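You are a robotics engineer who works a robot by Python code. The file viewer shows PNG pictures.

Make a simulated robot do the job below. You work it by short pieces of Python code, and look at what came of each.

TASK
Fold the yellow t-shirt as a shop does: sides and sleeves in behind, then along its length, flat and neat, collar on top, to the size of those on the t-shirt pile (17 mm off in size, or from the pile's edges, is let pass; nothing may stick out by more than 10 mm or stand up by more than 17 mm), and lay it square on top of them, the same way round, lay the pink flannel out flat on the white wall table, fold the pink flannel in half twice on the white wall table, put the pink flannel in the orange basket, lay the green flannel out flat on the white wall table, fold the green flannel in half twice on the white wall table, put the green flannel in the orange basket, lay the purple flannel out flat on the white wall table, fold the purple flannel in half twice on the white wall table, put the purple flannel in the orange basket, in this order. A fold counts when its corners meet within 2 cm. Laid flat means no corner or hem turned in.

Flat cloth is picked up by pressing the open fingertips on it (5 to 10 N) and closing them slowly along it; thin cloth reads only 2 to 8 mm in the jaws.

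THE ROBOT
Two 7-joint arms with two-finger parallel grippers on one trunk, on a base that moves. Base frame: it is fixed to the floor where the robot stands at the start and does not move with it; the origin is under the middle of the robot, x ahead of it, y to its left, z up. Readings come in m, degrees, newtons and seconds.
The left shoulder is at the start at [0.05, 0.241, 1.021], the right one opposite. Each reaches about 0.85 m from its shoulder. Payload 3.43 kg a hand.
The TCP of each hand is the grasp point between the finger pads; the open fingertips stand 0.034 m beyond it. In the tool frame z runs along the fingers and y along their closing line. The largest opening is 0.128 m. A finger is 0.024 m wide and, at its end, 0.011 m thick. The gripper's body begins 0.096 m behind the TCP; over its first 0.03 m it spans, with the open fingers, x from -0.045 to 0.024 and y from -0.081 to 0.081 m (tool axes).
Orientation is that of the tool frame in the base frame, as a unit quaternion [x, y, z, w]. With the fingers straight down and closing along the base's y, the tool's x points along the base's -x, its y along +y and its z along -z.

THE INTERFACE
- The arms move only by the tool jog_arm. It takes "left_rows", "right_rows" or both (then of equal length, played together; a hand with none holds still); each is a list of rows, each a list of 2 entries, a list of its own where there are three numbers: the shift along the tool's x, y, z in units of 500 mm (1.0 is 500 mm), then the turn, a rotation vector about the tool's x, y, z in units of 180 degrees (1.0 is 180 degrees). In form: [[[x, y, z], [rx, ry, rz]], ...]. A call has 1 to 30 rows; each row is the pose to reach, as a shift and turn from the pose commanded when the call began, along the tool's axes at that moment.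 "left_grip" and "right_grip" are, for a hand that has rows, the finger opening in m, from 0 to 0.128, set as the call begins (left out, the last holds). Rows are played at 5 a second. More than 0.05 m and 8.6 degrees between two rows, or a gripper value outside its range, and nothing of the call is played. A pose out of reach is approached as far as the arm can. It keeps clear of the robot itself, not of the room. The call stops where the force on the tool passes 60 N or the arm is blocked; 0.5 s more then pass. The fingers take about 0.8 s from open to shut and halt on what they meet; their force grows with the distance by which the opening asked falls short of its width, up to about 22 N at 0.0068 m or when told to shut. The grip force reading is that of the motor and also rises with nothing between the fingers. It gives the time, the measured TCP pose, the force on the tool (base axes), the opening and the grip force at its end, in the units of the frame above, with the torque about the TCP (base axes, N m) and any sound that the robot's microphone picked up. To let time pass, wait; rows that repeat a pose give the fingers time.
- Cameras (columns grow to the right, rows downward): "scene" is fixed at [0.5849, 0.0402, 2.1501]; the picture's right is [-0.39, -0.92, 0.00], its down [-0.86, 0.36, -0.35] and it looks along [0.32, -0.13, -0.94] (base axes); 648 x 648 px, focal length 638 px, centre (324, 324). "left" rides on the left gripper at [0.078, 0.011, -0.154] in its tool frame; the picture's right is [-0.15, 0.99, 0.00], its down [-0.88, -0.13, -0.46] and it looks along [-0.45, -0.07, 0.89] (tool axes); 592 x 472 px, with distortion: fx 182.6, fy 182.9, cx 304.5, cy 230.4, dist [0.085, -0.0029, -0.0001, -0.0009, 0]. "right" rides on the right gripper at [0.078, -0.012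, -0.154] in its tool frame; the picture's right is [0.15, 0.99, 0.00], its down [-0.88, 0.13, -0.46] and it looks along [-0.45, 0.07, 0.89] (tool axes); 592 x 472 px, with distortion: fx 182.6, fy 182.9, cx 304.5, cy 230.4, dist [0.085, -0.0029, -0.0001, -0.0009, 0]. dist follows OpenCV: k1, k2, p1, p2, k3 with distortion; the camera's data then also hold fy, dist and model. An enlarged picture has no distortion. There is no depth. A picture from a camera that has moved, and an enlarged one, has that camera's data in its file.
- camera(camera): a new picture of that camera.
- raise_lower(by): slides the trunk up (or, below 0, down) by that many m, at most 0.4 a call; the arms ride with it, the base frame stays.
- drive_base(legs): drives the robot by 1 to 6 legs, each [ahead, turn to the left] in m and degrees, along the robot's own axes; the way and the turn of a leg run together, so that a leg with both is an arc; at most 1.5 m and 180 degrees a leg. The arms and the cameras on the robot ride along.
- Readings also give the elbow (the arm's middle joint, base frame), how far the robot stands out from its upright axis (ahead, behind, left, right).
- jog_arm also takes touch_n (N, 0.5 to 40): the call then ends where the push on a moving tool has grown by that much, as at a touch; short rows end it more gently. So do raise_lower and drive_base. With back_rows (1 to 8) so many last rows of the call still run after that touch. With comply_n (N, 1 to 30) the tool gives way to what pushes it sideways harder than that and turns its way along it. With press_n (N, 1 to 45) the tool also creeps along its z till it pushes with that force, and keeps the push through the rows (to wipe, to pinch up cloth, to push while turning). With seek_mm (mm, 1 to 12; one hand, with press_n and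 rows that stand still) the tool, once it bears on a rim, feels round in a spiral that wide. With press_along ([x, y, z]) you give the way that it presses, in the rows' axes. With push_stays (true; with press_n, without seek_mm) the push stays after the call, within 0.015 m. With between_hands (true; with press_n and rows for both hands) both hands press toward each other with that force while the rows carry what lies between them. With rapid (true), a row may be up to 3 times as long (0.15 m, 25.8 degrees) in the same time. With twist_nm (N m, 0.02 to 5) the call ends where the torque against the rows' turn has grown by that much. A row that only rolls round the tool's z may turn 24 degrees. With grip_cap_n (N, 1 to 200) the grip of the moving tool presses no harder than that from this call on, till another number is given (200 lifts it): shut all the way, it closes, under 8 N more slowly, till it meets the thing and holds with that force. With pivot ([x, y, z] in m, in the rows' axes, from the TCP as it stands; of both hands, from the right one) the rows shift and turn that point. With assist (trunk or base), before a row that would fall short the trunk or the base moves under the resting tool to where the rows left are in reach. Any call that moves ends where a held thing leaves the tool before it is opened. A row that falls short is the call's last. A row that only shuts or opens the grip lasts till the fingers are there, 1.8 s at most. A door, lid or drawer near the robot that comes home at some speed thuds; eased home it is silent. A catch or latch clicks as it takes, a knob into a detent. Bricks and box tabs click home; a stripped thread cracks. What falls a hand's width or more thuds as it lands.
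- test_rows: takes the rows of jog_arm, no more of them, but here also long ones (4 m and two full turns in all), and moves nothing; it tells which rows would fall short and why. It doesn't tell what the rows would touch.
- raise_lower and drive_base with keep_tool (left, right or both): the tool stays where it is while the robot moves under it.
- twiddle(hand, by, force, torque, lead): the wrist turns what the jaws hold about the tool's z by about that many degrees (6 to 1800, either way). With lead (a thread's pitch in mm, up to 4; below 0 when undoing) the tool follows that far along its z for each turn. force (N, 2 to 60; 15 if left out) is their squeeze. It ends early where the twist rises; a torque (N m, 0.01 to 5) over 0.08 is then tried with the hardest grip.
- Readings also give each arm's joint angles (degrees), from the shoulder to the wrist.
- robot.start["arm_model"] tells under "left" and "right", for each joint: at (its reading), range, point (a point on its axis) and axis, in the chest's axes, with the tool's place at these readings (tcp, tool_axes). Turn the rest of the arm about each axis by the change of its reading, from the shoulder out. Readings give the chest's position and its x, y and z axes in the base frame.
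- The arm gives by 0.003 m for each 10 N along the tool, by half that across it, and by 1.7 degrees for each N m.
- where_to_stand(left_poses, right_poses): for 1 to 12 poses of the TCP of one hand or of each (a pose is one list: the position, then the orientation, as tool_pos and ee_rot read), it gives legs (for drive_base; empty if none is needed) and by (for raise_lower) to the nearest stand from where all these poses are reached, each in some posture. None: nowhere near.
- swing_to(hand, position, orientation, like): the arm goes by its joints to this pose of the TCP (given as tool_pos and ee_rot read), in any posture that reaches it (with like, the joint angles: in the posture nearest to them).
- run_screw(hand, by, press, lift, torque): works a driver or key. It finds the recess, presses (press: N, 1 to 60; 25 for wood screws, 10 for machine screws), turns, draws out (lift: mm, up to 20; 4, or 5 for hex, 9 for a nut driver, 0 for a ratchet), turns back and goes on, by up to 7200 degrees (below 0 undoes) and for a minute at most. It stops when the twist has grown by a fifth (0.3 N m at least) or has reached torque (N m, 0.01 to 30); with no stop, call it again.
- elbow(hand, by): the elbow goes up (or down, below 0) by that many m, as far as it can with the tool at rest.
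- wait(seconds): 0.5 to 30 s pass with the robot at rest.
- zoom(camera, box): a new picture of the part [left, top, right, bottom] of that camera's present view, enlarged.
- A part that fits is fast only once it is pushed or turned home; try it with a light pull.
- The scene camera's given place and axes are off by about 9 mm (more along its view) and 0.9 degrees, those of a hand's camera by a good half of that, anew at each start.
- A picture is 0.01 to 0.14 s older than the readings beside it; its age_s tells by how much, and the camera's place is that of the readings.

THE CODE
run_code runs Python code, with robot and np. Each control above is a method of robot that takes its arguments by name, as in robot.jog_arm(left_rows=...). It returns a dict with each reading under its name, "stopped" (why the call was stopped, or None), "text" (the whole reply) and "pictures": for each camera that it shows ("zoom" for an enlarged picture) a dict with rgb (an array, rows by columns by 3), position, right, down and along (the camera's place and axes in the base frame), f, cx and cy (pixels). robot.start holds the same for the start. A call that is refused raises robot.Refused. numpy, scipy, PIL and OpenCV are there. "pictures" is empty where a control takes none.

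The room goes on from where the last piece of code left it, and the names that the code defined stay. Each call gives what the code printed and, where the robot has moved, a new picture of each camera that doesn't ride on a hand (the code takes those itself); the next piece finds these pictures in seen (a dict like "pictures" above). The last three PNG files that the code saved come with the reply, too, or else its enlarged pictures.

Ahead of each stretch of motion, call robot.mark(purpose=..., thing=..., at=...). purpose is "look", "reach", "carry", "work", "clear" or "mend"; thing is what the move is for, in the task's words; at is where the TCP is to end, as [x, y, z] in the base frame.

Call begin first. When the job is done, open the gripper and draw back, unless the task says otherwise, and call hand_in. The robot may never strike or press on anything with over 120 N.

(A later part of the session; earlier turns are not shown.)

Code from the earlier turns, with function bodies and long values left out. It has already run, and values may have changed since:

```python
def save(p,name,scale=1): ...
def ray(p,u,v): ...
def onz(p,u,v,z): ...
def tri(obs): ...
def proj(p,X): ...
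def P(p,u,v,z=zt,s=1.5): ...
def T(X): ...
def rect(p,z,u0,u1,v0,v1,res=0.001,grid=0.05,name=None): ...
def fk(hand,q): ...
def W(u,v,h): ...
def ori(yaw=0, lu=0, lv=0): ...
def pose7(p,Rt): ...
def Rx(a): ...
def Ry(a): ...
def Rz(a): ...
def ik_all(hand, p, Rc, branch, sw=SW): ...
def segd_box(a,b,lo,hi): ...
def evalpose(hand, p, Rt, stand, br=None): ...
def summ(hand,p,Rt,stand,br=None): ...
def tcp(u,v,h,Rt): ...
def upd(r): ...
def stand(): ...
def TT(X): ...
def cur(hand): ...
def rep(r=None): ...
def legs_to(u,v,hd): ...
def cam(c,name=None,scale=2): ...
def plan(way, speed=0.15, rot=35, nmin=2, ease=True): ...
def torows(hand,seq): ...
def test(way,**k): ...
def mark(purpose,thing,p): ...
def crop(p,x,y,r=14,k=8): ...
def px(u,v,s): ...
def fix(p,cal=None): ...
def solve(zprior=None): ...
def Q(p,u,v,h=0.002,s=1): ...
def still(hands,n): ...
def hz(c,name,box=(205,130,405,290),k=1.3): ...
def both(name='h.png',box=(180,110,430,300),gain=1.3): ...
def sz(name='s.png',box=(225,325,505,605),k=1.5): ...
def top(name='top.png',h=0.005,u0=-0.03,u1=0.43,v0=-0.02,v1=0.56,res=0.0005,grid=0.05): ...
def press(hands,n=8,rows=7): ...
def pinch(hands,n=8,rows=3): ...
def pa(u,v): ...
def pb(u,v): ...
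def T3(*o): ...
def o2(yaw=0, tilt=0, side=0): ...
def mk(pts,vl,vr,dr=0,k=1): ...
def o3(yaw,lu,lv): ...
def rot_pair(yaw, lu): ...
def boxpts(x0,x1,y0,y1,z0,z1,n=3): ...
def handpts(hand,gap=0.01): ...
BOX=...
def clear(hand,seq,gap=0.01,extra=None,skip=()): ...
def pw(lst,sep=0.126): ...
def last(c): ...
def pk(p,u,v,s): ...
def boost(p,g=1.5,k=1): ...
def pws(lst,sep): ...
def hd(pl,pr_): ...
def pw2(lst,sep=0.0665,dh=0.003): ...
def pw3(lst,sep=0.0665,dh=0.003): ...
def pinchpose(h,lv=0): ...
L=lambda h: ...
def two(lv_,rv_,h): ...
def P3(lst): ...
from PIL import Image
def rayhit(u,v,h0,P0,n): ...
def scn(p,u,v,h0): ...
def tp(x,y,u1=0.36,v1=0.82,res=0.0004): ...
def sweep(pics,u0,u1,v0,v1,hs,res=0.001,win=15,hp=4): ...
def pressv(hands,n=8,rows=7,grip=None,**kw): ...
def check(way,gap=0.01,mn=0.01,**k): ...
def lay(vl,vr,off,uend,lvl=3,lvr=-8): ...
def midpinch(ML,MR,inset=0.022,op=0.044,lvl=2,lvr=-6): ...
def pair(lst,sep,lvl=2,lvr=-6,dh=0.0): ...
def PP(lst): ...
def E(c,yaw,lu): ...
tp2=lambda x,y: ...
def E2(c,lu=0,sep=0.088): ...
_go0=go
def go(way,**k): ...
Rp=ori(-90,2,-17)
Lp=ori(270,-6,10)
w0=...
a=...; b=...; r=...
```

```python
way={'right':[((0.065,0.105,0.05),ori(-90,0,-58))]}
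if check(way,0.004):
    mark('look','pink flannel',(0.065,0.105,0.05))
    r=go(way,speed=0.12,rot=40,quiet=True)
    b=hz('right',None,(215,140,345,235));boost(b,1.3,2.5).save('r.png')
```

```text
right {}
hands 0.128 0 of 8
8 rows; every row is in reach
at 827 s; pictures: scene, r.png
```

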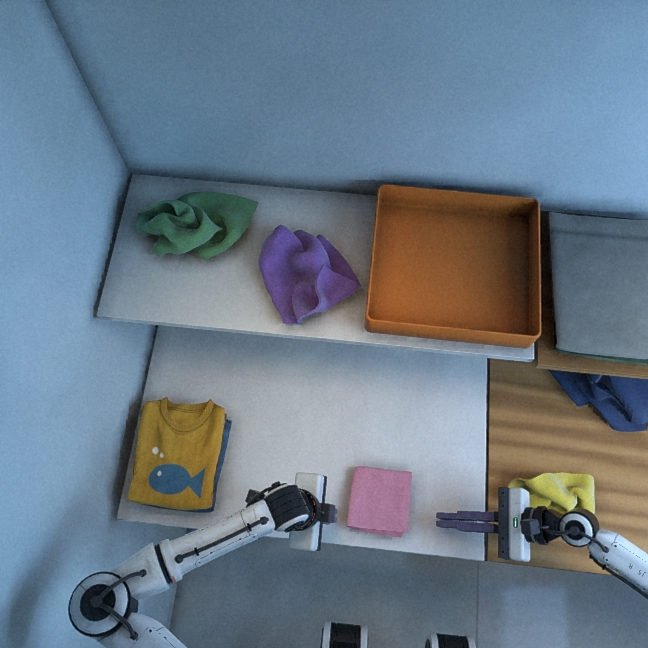

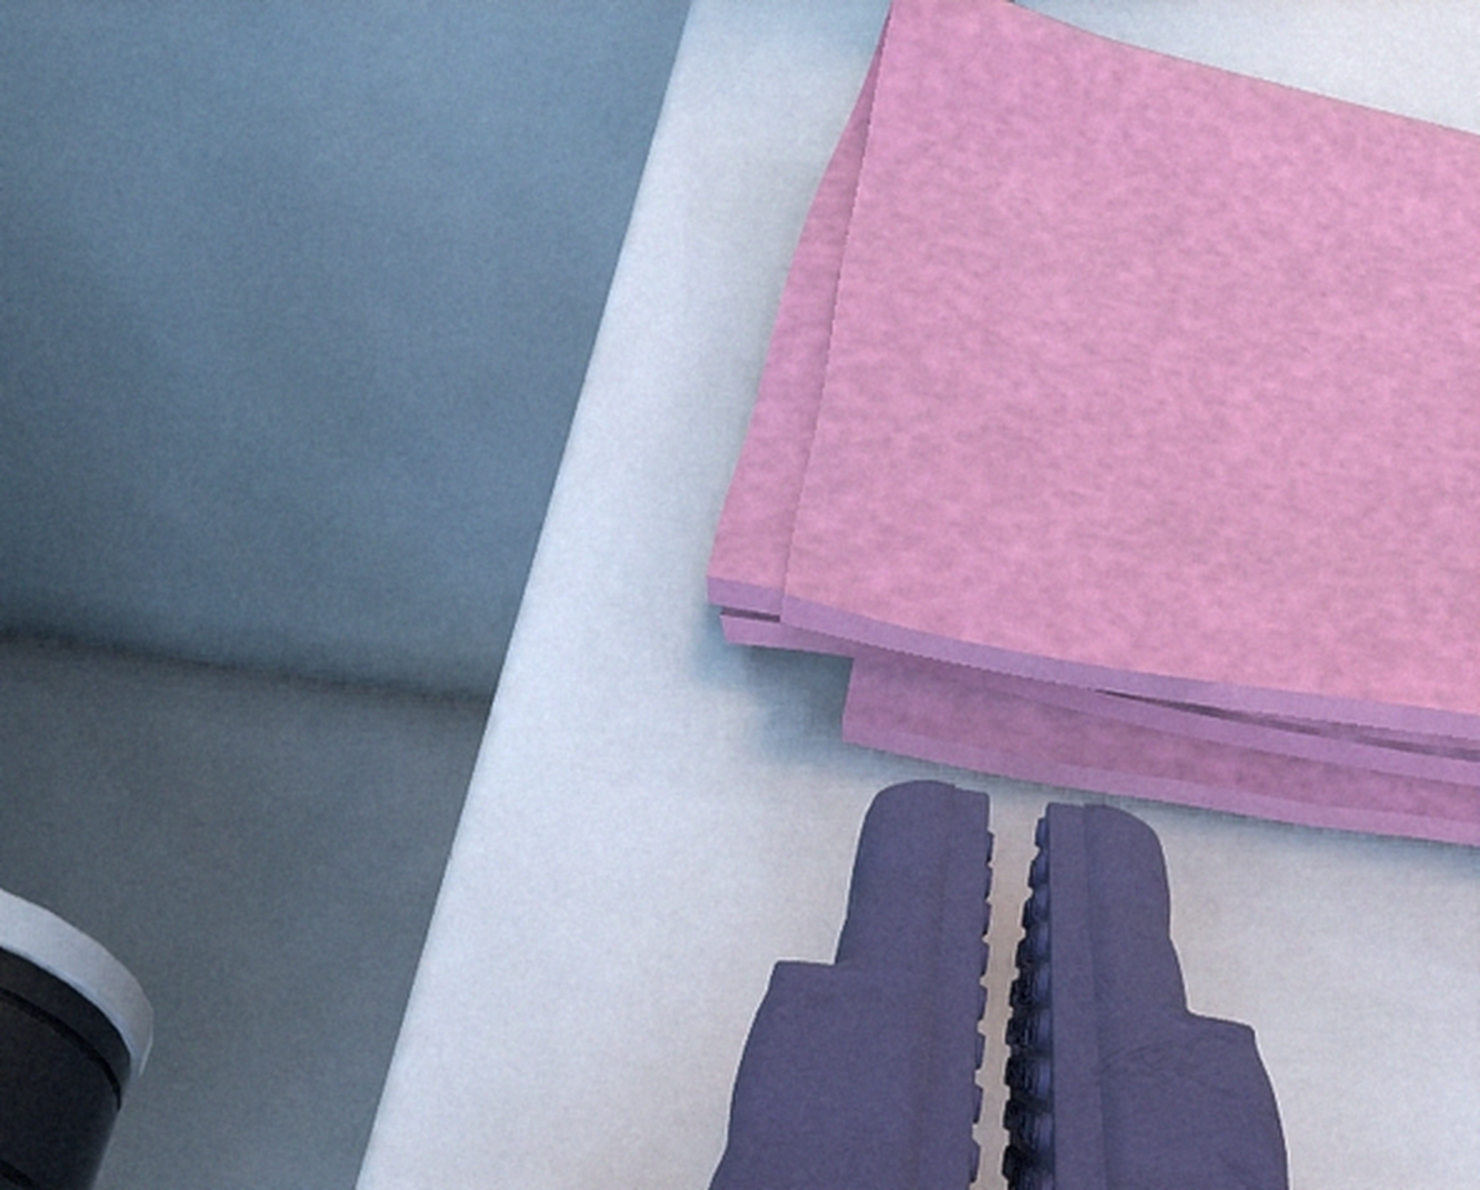

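```python
import inspect
for nm,(x,y,h) in dict(top=(783,608,0.014),second=(708,590,0.011),third=(722,628,0.008),bottom=(843,728,0.005)).items():
    print(nm,Q(b,x,y,h,2.5))
print(stand())
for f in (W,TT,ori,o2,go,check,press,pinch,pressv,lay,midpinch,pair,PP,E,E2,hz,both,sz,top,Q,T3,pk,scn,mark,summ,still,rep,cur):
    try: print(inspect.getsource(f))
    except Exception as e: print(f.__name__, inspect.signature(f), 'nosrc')
```

```text
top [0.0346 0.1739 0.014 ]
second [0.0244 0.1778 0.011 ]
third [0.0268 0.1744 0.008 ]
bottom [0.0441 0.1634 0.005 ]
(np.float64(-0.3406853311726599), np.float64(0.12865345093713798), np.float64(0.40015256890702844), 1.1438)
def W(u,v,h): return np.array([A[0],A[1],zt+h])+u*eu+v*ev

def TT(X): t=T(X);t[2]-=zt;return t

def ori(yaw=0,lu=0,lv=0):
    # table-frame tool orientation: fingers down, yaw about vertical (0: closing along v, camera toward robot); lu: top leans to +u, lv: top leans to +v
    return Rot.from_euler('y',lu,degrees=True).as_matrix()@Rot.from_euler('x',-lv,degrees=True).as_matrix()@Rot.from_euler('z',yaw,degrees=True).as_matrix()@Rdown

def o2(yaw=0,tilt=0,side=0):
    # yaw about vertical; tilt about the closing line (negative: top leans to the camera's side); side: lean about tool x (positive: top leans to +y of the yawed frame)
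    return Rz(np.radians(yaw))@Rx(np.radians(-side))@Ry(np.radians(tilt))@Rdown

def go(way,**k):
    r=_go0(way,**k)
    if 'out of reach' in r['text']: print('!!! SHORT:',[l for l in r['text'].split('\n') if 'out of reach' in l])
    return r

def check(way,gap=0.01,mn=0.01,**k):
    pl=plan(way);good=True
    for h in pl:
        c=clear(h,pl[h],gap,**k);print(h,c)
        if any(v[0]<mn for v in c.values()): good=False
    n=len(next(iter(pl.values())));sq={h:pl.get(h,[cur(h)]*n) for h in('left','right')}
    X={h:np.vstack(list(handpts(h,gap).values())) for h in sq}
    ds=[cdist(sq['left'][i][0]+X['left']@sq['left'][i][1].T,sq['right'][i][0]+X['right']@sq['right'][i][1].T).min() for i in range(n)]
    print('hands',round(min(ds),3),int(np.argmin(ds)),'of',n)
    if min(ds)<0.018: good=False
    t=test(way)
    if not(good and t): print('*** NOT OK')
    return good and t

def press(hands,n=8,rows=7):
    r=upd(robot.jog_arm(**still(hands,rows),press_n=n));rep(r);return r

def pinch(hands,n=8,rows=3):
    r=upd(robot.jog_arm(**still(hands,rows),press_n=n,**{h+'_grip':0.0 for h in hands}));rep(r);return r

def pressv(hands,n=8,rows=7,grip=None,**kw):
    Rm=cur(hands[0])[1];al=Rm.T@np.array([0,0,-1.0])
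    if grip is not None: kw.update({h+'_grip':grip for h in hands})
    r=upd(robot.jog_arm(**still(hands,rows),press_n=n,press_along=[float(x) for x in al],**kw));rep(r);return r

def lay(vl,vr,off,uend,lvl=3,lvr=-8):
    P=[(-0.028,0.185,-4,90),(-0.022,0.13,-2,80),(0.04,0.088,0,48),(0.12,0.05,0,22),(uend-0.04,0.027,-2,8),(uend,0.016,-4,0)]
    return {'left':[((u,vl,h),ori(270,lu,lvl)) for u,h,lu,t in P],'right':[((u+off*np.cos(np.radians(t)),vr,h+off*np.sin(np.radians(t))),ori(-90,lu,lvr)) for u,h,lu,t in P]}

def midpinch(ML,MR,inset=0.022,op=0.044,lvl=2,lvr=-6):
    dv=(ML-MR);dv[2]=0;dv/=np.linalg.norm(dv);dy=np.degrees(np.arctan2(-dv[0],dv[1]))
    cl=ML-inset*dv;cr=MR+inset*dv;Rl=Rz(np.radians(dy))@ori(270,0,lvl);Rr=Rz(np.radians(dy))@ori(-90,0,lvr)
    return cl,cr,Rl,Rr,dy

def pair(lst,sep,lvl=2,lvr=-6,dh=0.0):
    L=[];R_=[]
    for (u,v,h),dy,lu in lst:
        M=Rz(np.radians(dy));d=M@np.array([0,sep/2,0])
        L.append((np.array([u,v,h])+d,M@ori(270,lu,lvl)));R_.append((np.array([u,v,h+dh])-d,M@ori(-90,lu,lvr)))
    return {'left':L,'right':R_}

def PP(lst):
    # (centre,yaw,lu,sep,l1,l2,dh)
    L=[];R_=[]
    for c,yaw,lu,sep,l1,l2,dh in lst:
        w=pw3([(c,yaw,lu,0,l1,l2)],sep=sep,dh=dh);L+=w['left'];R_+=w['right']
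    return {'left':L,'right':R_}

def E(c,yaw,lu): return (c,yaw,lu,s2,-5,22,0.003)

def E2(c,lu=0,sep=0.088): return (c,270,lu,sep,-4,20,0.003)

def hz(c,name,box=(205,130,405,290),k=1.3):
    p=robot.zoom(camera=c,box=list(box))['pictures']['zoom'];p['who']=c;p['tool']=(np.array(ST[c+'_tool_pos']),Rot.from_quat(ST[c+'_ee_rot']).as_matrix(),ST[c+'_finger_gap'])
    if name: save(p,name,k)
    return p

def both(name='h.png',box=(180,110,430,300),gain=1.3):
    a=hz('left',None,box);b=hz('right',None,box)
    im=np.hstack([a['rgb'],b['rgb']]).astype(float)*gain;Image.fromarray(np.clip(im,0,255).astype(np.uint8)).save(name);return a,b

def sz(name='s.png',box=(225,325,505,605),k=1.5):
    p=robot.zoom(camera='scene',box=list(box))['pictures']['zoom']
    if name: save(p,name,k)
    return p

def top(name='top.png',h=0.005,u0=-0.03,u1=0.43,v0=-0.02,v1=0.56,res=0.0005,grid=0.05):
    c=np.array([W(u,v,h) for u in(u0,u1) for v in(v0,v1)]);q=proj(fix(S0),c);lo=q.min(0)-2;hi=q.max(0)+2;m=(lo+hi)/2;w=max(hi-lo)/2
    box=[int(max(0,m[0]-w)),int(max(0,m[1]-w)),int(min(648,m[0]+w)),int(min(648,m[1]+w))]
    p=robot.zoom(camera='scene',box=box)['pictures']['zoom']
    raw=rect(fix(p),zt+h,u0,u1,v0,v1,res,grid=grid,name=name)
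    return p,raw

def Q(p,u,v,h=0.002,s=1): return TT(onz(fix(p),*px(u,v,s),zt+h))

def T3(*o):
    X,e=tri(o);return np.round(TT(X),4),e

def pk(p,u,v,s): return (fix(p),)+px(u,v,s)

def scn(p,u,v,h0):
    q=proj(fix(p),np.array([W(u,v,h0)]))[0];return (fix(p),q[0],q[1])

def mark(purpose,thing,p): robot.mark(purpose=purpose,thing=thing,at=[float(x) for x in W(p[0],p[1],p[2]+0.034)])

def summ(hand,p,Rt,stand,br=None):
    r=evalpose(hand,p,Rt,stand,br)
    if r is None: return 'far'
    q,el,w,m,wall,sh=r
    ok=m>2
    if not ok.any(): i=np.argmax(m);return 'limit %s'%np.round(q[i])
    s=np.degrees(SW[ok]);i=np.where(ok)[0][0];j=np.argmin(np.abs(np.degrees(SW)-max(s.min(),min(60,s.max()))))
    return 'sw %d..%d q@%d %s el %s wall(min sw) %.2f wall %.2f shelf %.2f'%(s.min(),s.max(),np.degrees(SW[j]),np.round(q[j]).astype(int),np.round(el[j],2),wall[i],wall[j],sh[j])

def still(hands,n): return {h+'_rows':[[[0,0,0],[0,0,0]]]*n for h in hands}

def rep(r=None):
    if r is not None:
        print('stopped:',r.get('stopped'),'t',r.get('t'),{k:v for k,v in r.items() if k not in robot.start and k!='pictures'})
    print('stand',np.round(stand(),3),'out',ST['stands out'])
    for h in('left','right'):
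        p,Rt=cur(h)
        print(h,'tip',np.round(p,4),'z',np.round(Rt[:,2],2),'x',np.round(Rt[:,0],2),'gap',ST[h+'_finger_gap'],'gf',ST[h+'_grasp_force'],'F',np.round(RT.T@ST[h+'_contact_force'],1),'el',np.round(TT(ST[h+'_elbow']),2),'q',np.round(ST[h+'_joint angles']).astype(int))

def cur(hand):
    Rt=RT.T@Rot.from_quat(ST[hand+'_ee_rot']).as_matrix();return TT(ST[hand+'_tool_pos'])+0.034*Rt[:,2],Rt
at 827 s; pictures: none, as the robot has not moved
```

```python
rep()
pr=hz('right',None,(205,130,405,290))
C=np.array([0.035,0.17,0.008])
def around(cam,C,half=25,name=None,k=1.5,gain=1.3):
    p0=robot.camera(camera=cam)['pictures'][cam];p0['who']=cam
    if cam!='scene':
        pz=hz(cam,None,(100,40,500,430))
        q=proj(fix(pz),np.array([W(*C)]))[0]
        # undistorted zoom px -> raw px
        d=(q-np.array([pz['cx'],pz['cy']]))/pz['f'];r2=d@d
        c=np.array([304.5,230.4])+182.7*d*(1+0.085*r2-0.0029*r2*r2)
    else: c=proj(fix(p0),np.array([W(*C)]))[0]
    box=[int(c[0]-half),int(c[1]-half),int(c[0]+half),int(c[1]+half)]
    return box
print(around('scene',C),around('right',C),around('left',C))
print({k:(v if k!='rgb' else v.shape) for k,v in pr.items()})
```

```text
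stand [-0.341  0.129  0.4    1.144] out [0.47, 0.28, 0.57, 0.54]
left tip [0.0501 0.3203 0.0733] z [ 0.07 -0.27 -0.96] x [ 0.01  0.96 -0.27] gap 0.0036 gf 0.0 F [2.6 1.5 2. ] el [-0.14  0.64  0.38] q [ 87  63 -98 122  89 -67 -33]
right tip [0.0652 0.105  0.0501] z [-0.    0.85 -0.53] x [-0.    0.53  0.85] gap 0.004 gf 0.1 F [-0.4  1.1  1.8] el [-0.11 -0.35  0.29] q [ 63  53 -92 104 -53  34 -75]
[377, 507, 427, 557] [258, 168, 308, 218] [279, 231, 329, 281]
{'position': array([ 0.5201, -0.3051,  0.9722]), 'right': array([ 0.9017, -0.4139,  0.125 ]), 'down': array([-0.2999, -0.8071, -0.5085]), 'along': array([ 0.3113,  0.4211, -0.8519]), 'f': 554.0, 'cx': 294.0, 'cy': 296.9, 'age_s': 0.047, 'rgb': (476, 592, 3), 'who': 'right', 'tool': (array([ 0.5736, -0.2327,  0.8256]), array([[ 0.2559,  0.8739,  0.4133],
       [ 0.4613, -0.4861,  0.7422],
       [ 0.8495,  0.0008, -0.5275]]), 0.004)}
at 827 s; pictures: 1071_zoom.png, 1074_zoom.png, 1076_zoom.png
```

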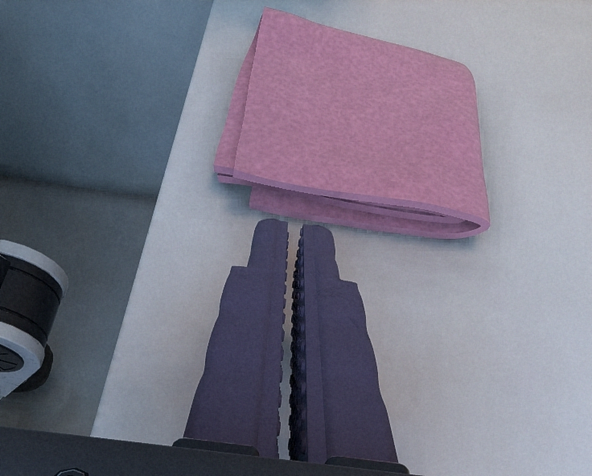

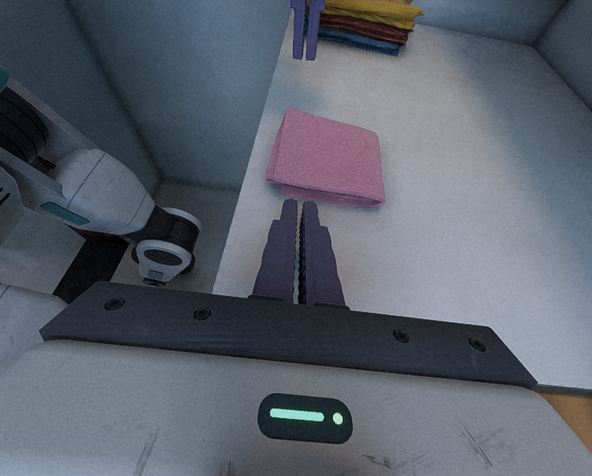

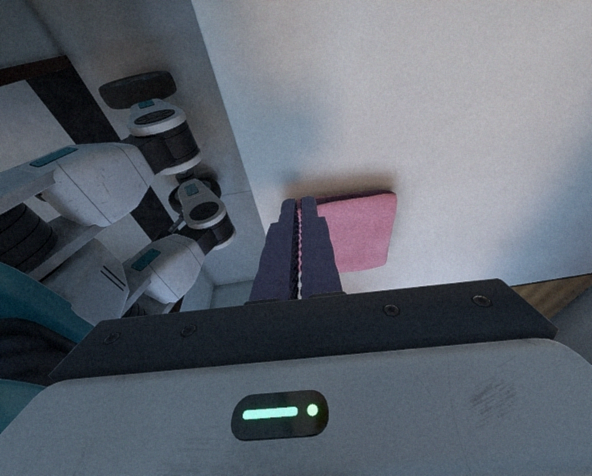

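```python
pr=hz('right',None,(258,165,338,229))
boost(pr,1.5,2).save('a.png')
ps=sz(None,(345,450,455,560));ps['who']='scene'
boost(ps,1.2,1.6).save('b.png')
print(pr['rgb'].shape,ps['rgb'].shape, TT(pr['position']))
```

```text
(476, 592, 3) (648, 648, 3) [ 0.0539 -0.0132  0.2147]
at 827 s; pictures: a.png, b.png
```

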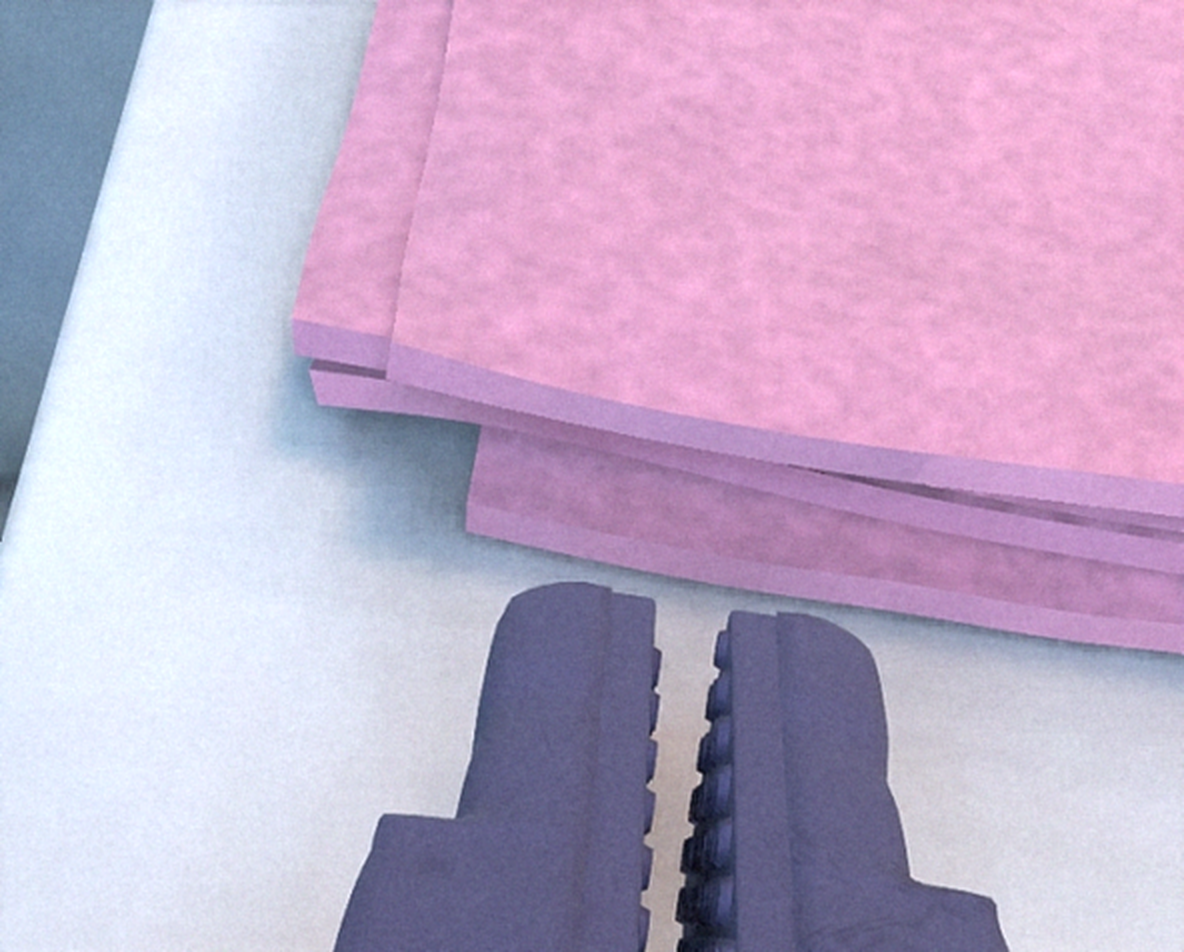

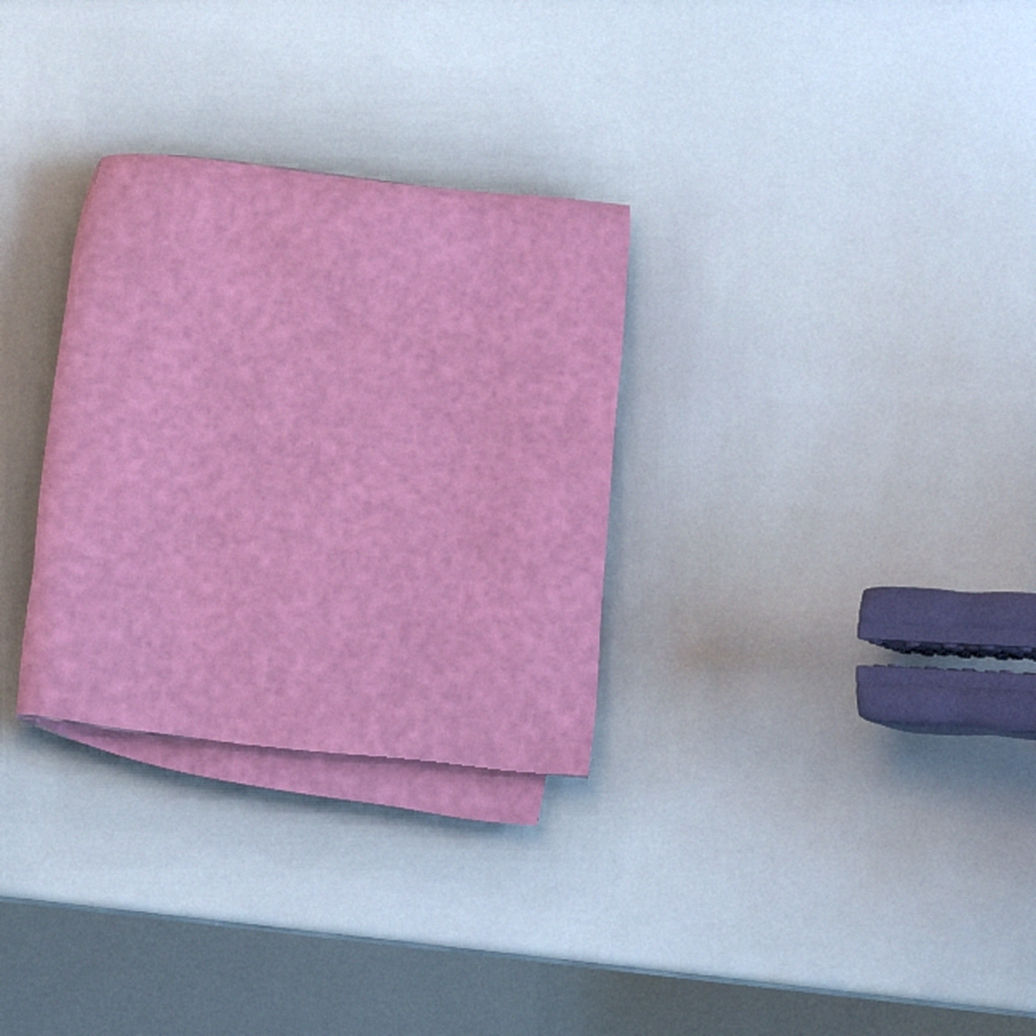

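```python
print('top',T3(pk(pr,394,343,2),pk(ps,588,775,1.6)))
print('2nd',T3(pk(pr,294,319,2),pk(ps,538,824,1.6)))
for h in (0.008,0.01,0.012,0.014,0.016): print('3rd top vertex',h,Q(pr,311,369,h,2))
for h in (0.002,0.003,0.004): print('bottom lower vertex',h,Q(pr,467,530,h,2))
```

```text
top (array([0.0363, 0.1633, 0.0279]), [0.0002, 0.0002])
2nd (array([0.0255, 0.1725, 0.0193]), [0.0002, 0.0002])
3rd top vertex 0.008 [0.0263 0.1767 0.008 ]
3rd top vertex 0.01 [0.0266 0.1749 0.01  ]
3rd top vertex 0.012 [0.0269 0.1731 0.012 ]
3rd top vertex 0.014 [0.0272 0.1713 0.014 ]
3rd top vertex 0.016 [0.0274 0.1694 0.016 ]
bottom lower vertex 0.002 [0.0441 0.164  0.002 ]
bottom lower vertex 0.003 [0.0442 0.1632 0.003 ]
bottom lower vertex 0.004 [0.0442 0.1623 0.004 ]
at 827 s; pictures: none, as the robot has not moved
```

```python
pf=hz('right',None,(315,175,385,231))
boost(pf,1.5,2).save('a.png')
pl_=hz('left',None,(280,180,380,260))
boost(pl_,1.6,2).save('b.png')
```

```text
at 827 s; pictures: a.png, b.png
```

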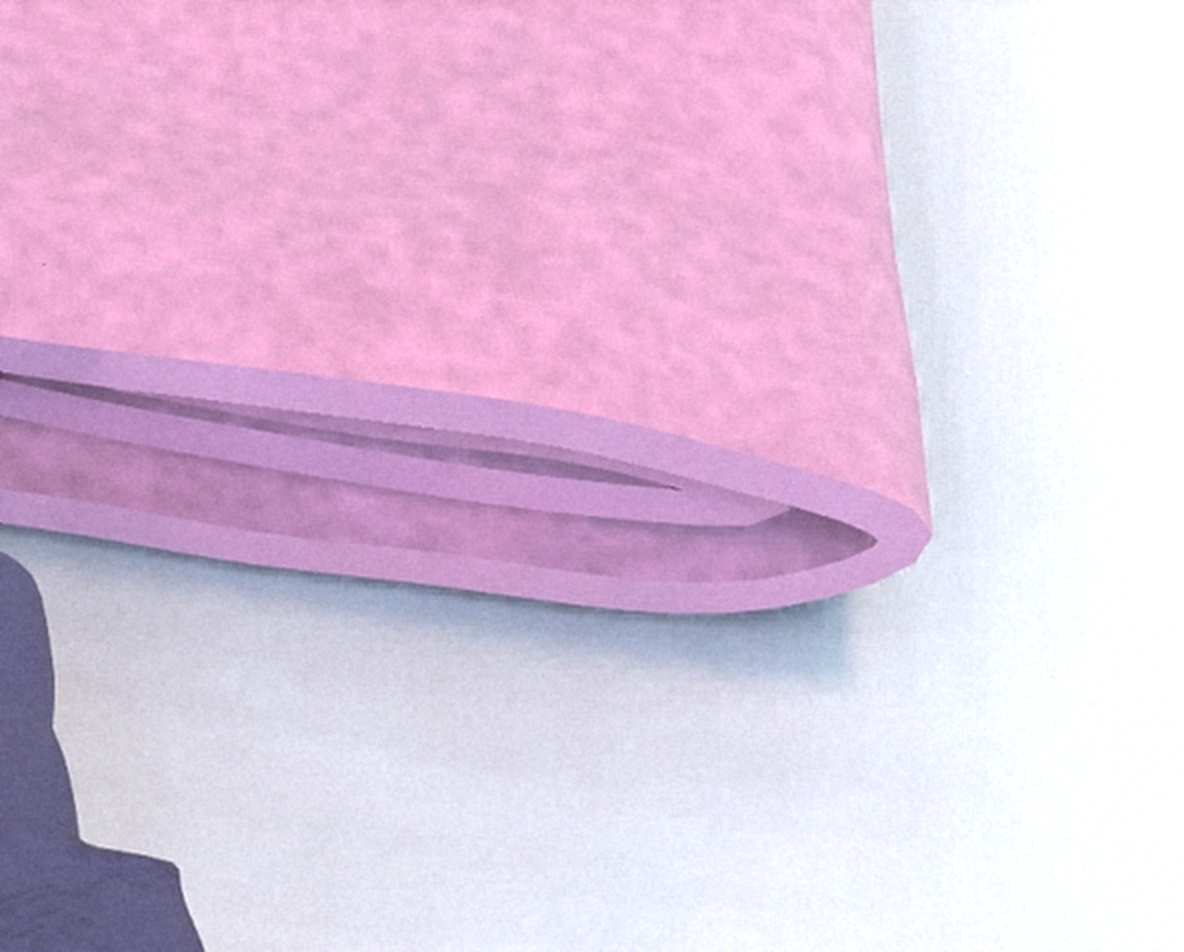

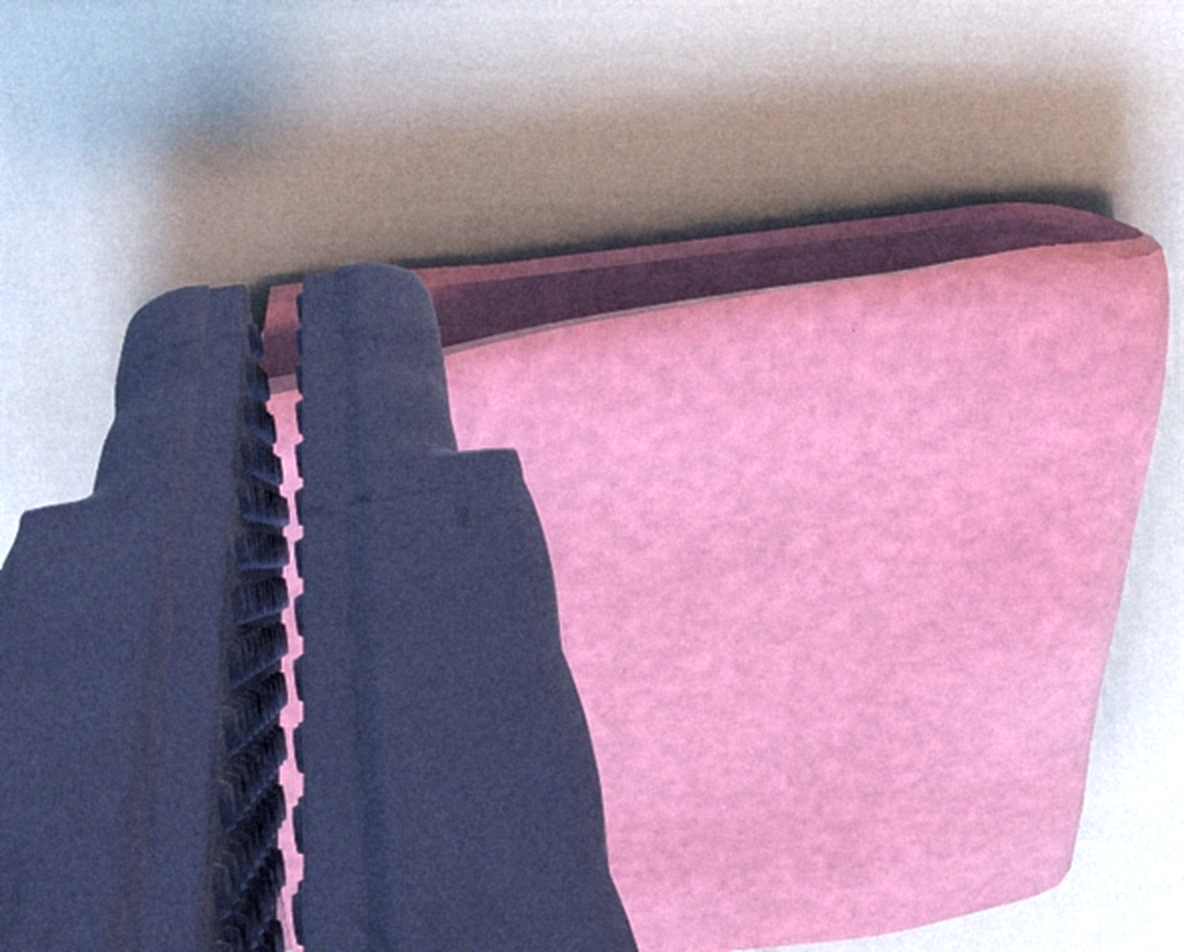

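```python
print(BOX)
print('apex',T3(pk(pf,932,530,2),pk(ps,629,206,1.6)))
print(Q(ps,560,199,0.014,1.6),Q(ps,480,818,0.018,1.6),Q(ps,520,768,0.026,1.6))
Rl=ori(270,0,22);Rr=ori(-90,0,-32)
way={'left':[((0.13,0.26,0.075),ori(270,-2,19)),((0.18,0.185,0.045),Rl),((0.178,0.18,0.0095),Rl)],
     'right':[((0.02,0.14,0.042),ori(-90,0,-45)),((0.004,0.175,0.025),Rr),((0.005,0.186,0.012),Rr)]}
check(way,0.004)
```

```text
{'shelf': ([0.318, -0.8, 0.335], [0.63, 0.78, 0.362]), 'basket': ([0.335, -0.0, 0.36], [0.61, 0.3, 0.44]), 'wall': ([-1, 0.775, -1], [1, 1, 2]), 'back': ([0.608, -1, -1], [1, 1, 2]), 'pile': ([0.025, 0.56, 0], [0.262, 0.752, 0.076])}
apex (array([0.1593, 0.1606, 0.02  ]), [0.0004, 0.0004])
[0.1606 0.1753 0.014 ] [0.0258 0.185  0.018 ] [0.0365 0.1779 0.026 ]
left {}
right {}
hands 0.047 9 of 10
10 rows; every row is in reach
at 827 s; pictures: scene
```

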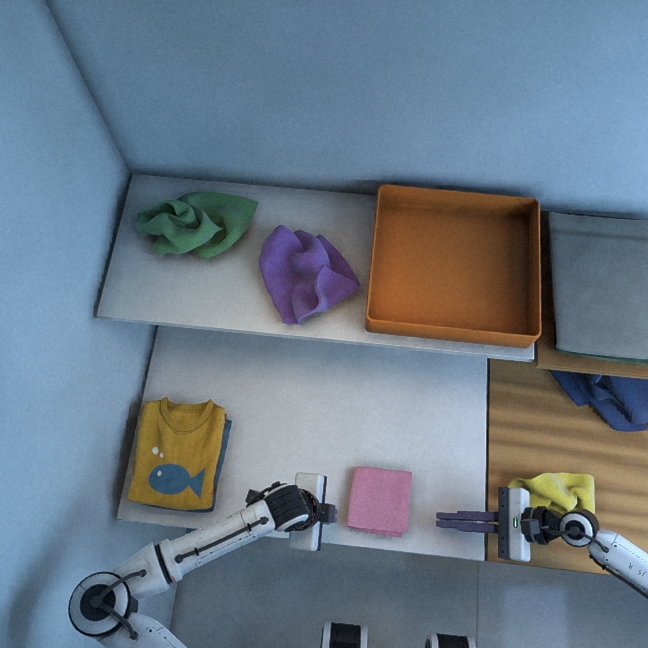

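```python
mark('mend','pink flannel',(0.022,0.186,0.012))
go(way,speed=0.14,quiet=True)
w2={'left':[((0.1735,0.18,0.0095),Rl)],'right':[((0.0235,0.186,0.012),Rr)]}
go(w2,speed=0.02,hold=2)
ps=sz(None,(345,450,455,560));ps['who']='scene';boost(ps,1.2,1.4).save('b.png')
pr=hz('right',None,(265,160,385,256));boost(pr,1.5,2).save('a.png')
```

```text
stopped: None t 831.4 {'left_mean force': [4.62, -0.87, 2.22], 'right_mean force': [0.81, 2.27, 1.18], "left joints allow a turn about the tool's z of": [130.0, -220.0], "right joints allow a turn about the tool's z of": [180.0, -180.0], 'stops so far': 1}
stand [-0.341  0.129  0.4    1.143] out [0.58, 0.28, 0.44, 0.43]
left tip [0.1738 0.1804 0.0096] z [-0.   -0.37 -0.93] x [ 0.    0.93 -0.37] gap 0.0036 gf 0.1 F [4.5 1.5 2.4] el [-0.02  0.5   0.33] q [ 79  28 -96  80  98 -60 -43]
right tip [0.023  0.1865 0.0122] z [ 0.    0.53 -0.85] x [-0.    0.85  0.53] gap 0.004 gf 0.1 F [-0.2  2.4  1.1] el [-0.   -0.23  0.37] q [  88   26 -116  111 -101   33   -2]
at 831 s; pictures: scene, b.png, a.png
```

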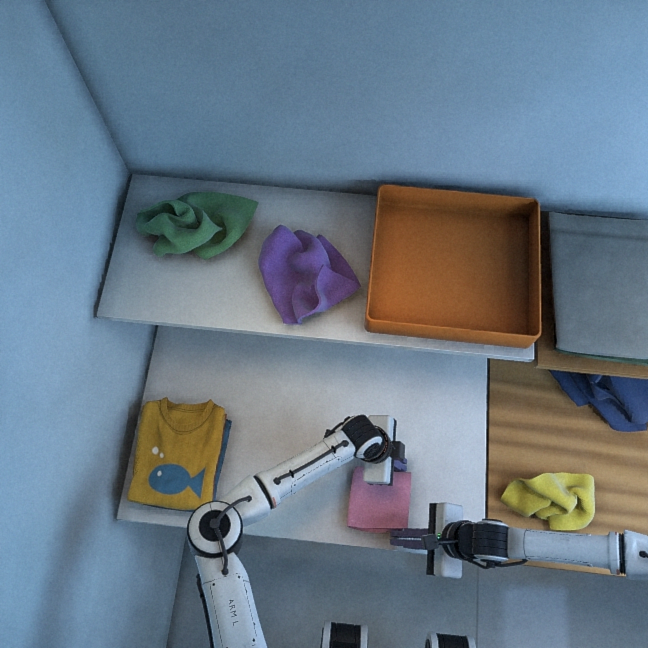

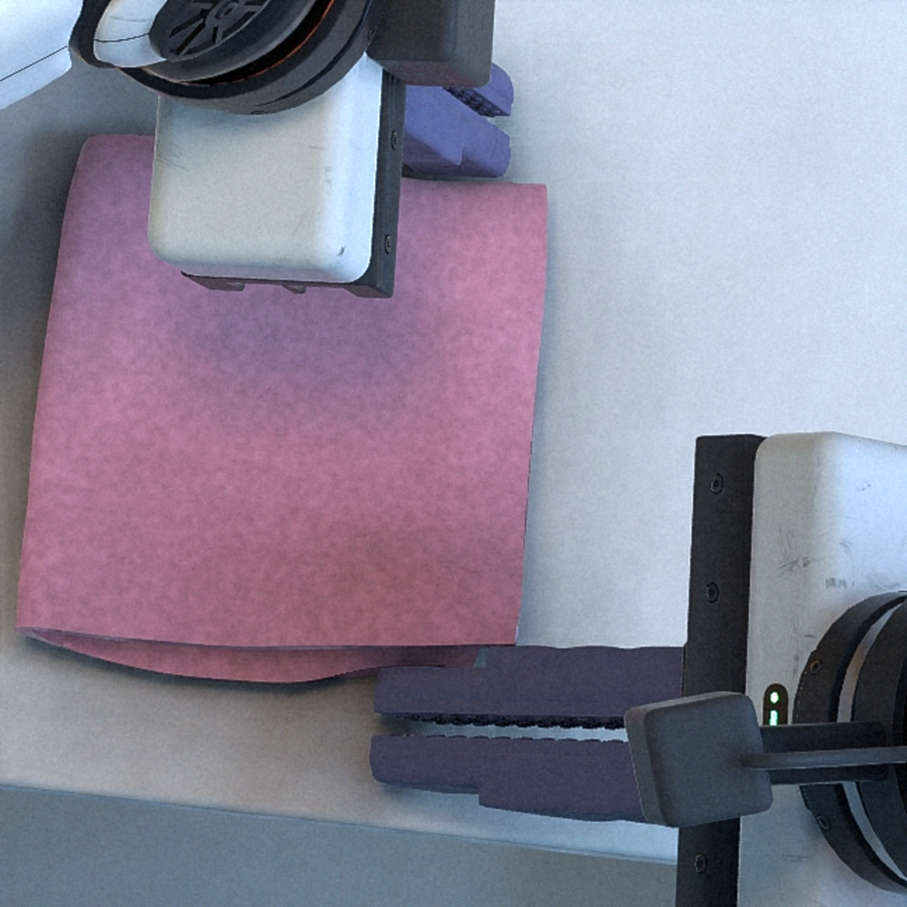

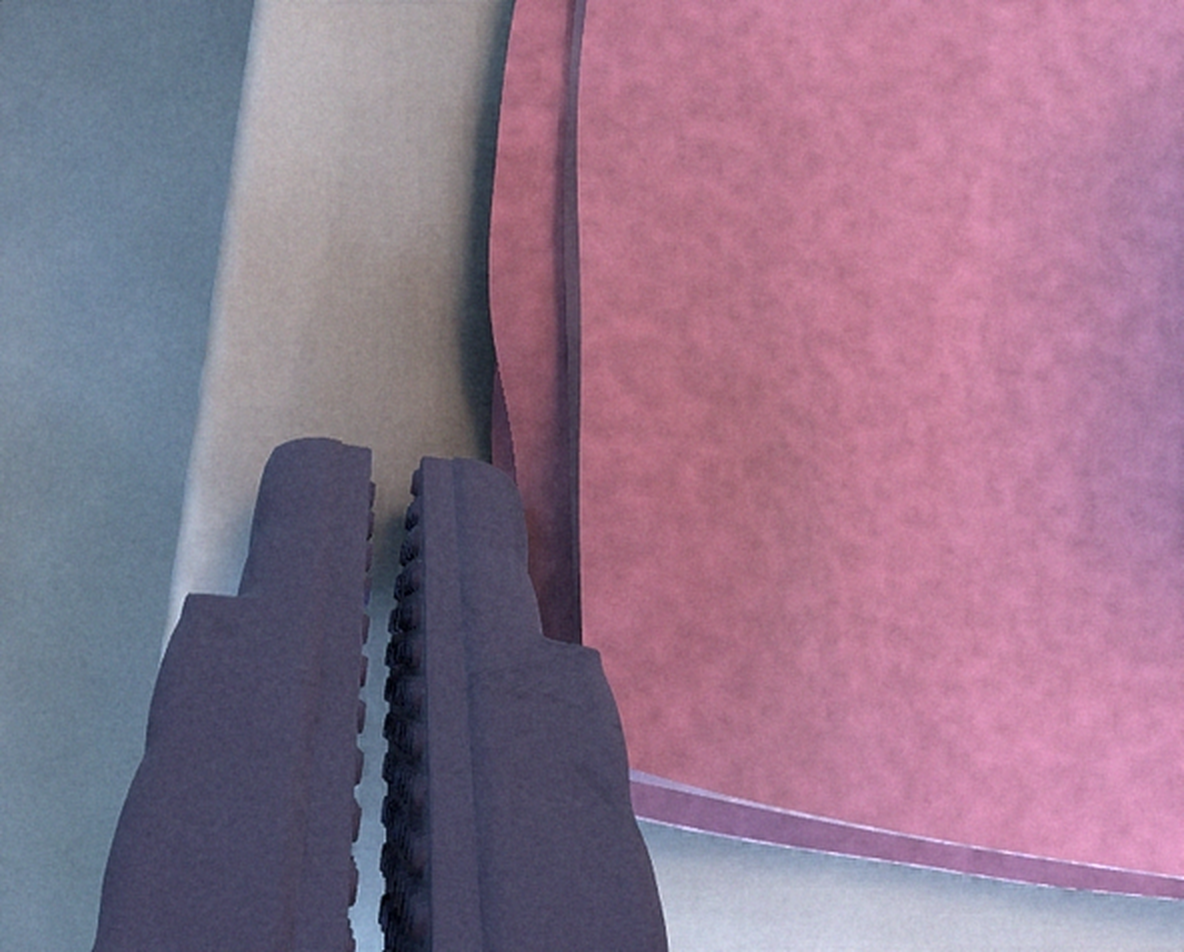

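```python
rep()
way={'left':[((0.18,0.182,0.016),Rl),((0.175,0.23,0.07),Rl),((0.08,0.39,0.11),ori(270,-6,12))],
     'right':[((0.015,0.184,0.015),Rr),((0.015,0.15,0.04),ori(-90,0,-38)),((0.045,0.12,0.06),ori(-90,0,-46))]}
if check(way,0.004):
    mark('clear','pink flannel',(0.045,0.12,0.06))
    go(way,speed=[0.05,0.14,0.18],hold=2)
    ps=sz(None,(345,450,455,560));ps['who']='scene';boost(ps,1.2,1.4).save('b.png')
    bx=around('right',(0.05,0.17,0.01),40);bx[1]+=8;bx[3]-=8
    pr=hz('right',None,bx);boost(pr,1.5,2).save('a.png');pr=hz('right',None,bx)
    boost(pr,1.5,2).save('a.png')
```

```text
stand [-0.341  0.129  0.4    1.143] out [0.58, 0.28, 0.44, 0.43]
left tip [0.1738 0.1804 0.0096] z [-0.   -0.37 -0.93] x [ 0.    0.93 -0.37] gap 0.0036 gf 0.1 F [4.5 1.5 2.4] el [-0.02  0.5   0.33] q [ 79  28 -96  80  98 -60 -43]
right tip [0.023  0.1865 0.0122] z [ 0.    0.53 -0.85] x [-0.    0.85  0.53] gap 0.004 gf 0.1 F [-0.2  2.4  1.1] el [-0.   -0.23  0.37] q [  88   26 -116  111 -101   33   -2]
left {}
right {}
hands 0.05 0 of 12
12 rows; every row is in reach
stopped: None t 834.3 {'left_mean force': [2.72, -0.66, 2.19], 'right_mean force': [0.97, 1.88, 0.47], "left joints allow a turn about the tool's z of": [120.0, -210.0], "right joints allow a turn about the tool's z of": [280.0, -130.0], 'stops so far': 1}
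stand [-0.341  0.129  0.4    1.144] out [0.48, 0.28, 0.59, 0.53]
left tip [0.079 0.39  0.109] z [ 0.11 -0.21 -0.97] x [ 0.02  0.98 -0.21] gap 0.0036 gf 0.1 F [2.7 0.6 2.2] el [-0.17  0.65  0.39] q [ 93  69 -96 117  93 -73 -44]
right tip [0.0455 0.1198 0.0601] z [-0.    0.72 -0.7 ] x [0.   0.7  0.72] gap 0.004 gf 0.1 F [-0.4  2.4  0.8] el [-0.07 -0.33  0.36] q [  85   48 -111  114  -72   29  -42]
at 834 s; pictures: scene, b.png, a.png
```

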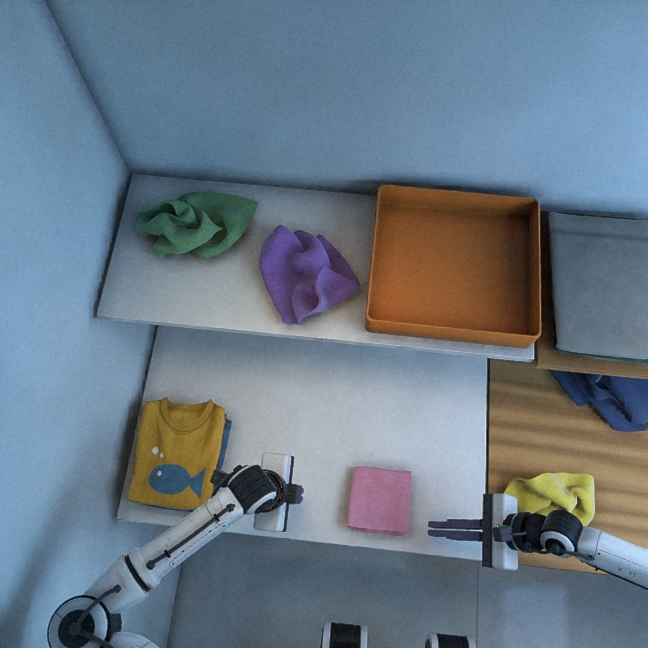

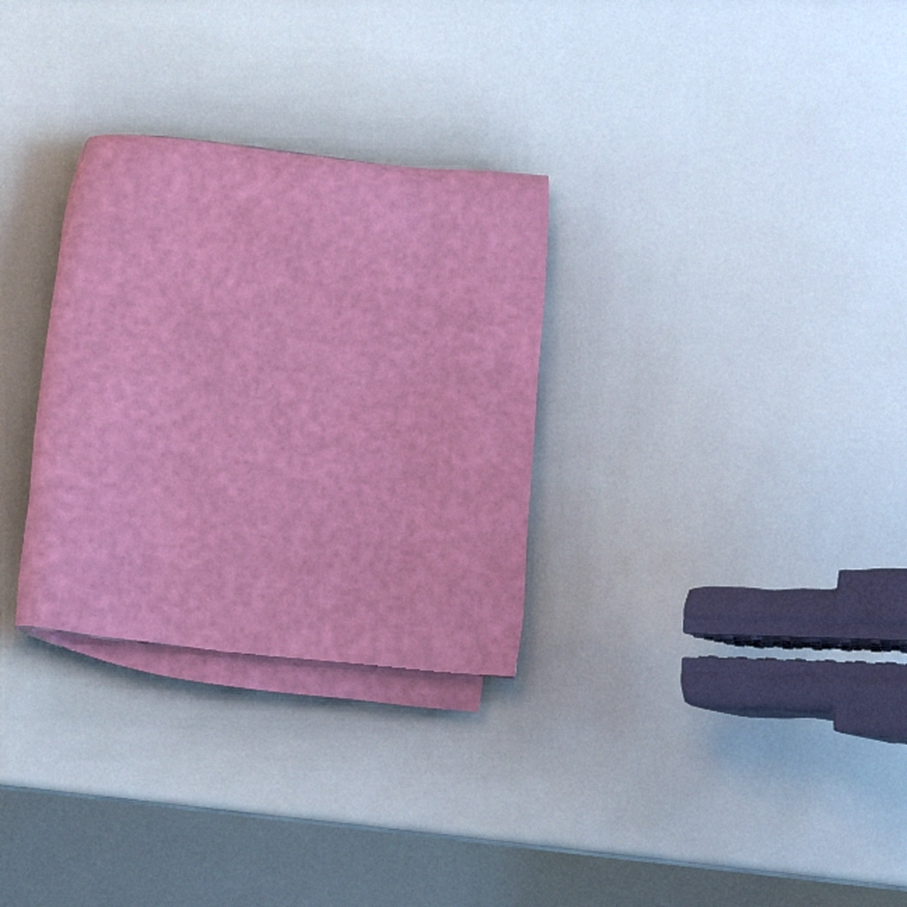

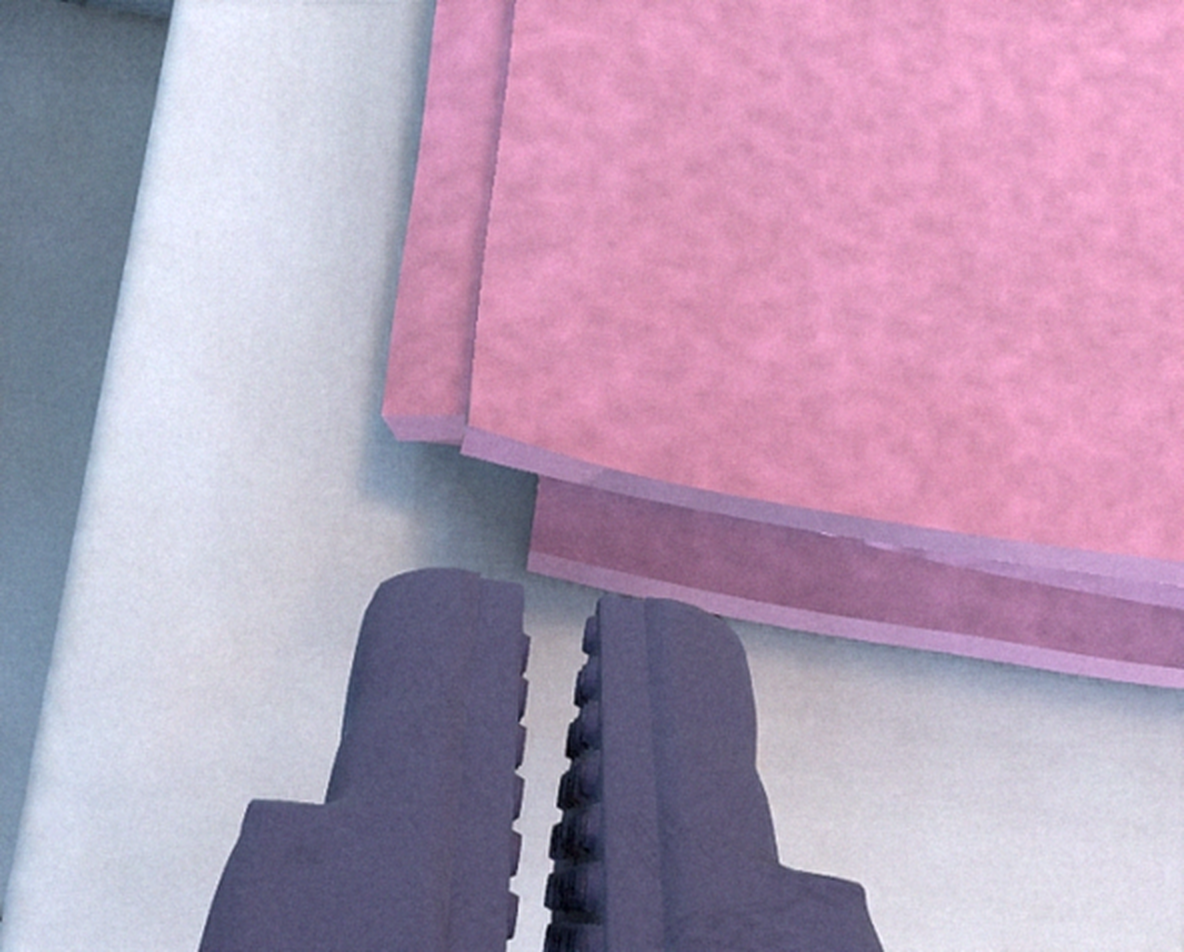

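```python
print('top',T3(pk(pr,467,426,2),pk(ps,516,676,1.4)))
print('2nd',T3(pk(pr,382,414,2),pk(ps,479,711,1.4)))
print('bottom',Q(pr,527,570,0.003,2))
print(bx)
c=(bx[0]+36,bx[1]+32)
p2=hz('right',None,(c[0]-20,c[1]-16,c[0]+20,c[1]+16));boost(p2,1.8,2).save('a.png')
p3=hz('left',None,(230,150,400,290));boost(p3,1.5,2).save('b.png')
```

```text
top (array([0.0366, 0.1632, 0.0296]), [0.0003, 0.0003])
2nd (array([0.0283, 0.1703, 0.0167]), [0.0002, 0.0002])
bottom [0.0441 0.163  0.003 ]
[267, 166, 347, 230]
at 834 s; pictures: a.png, b.png
```

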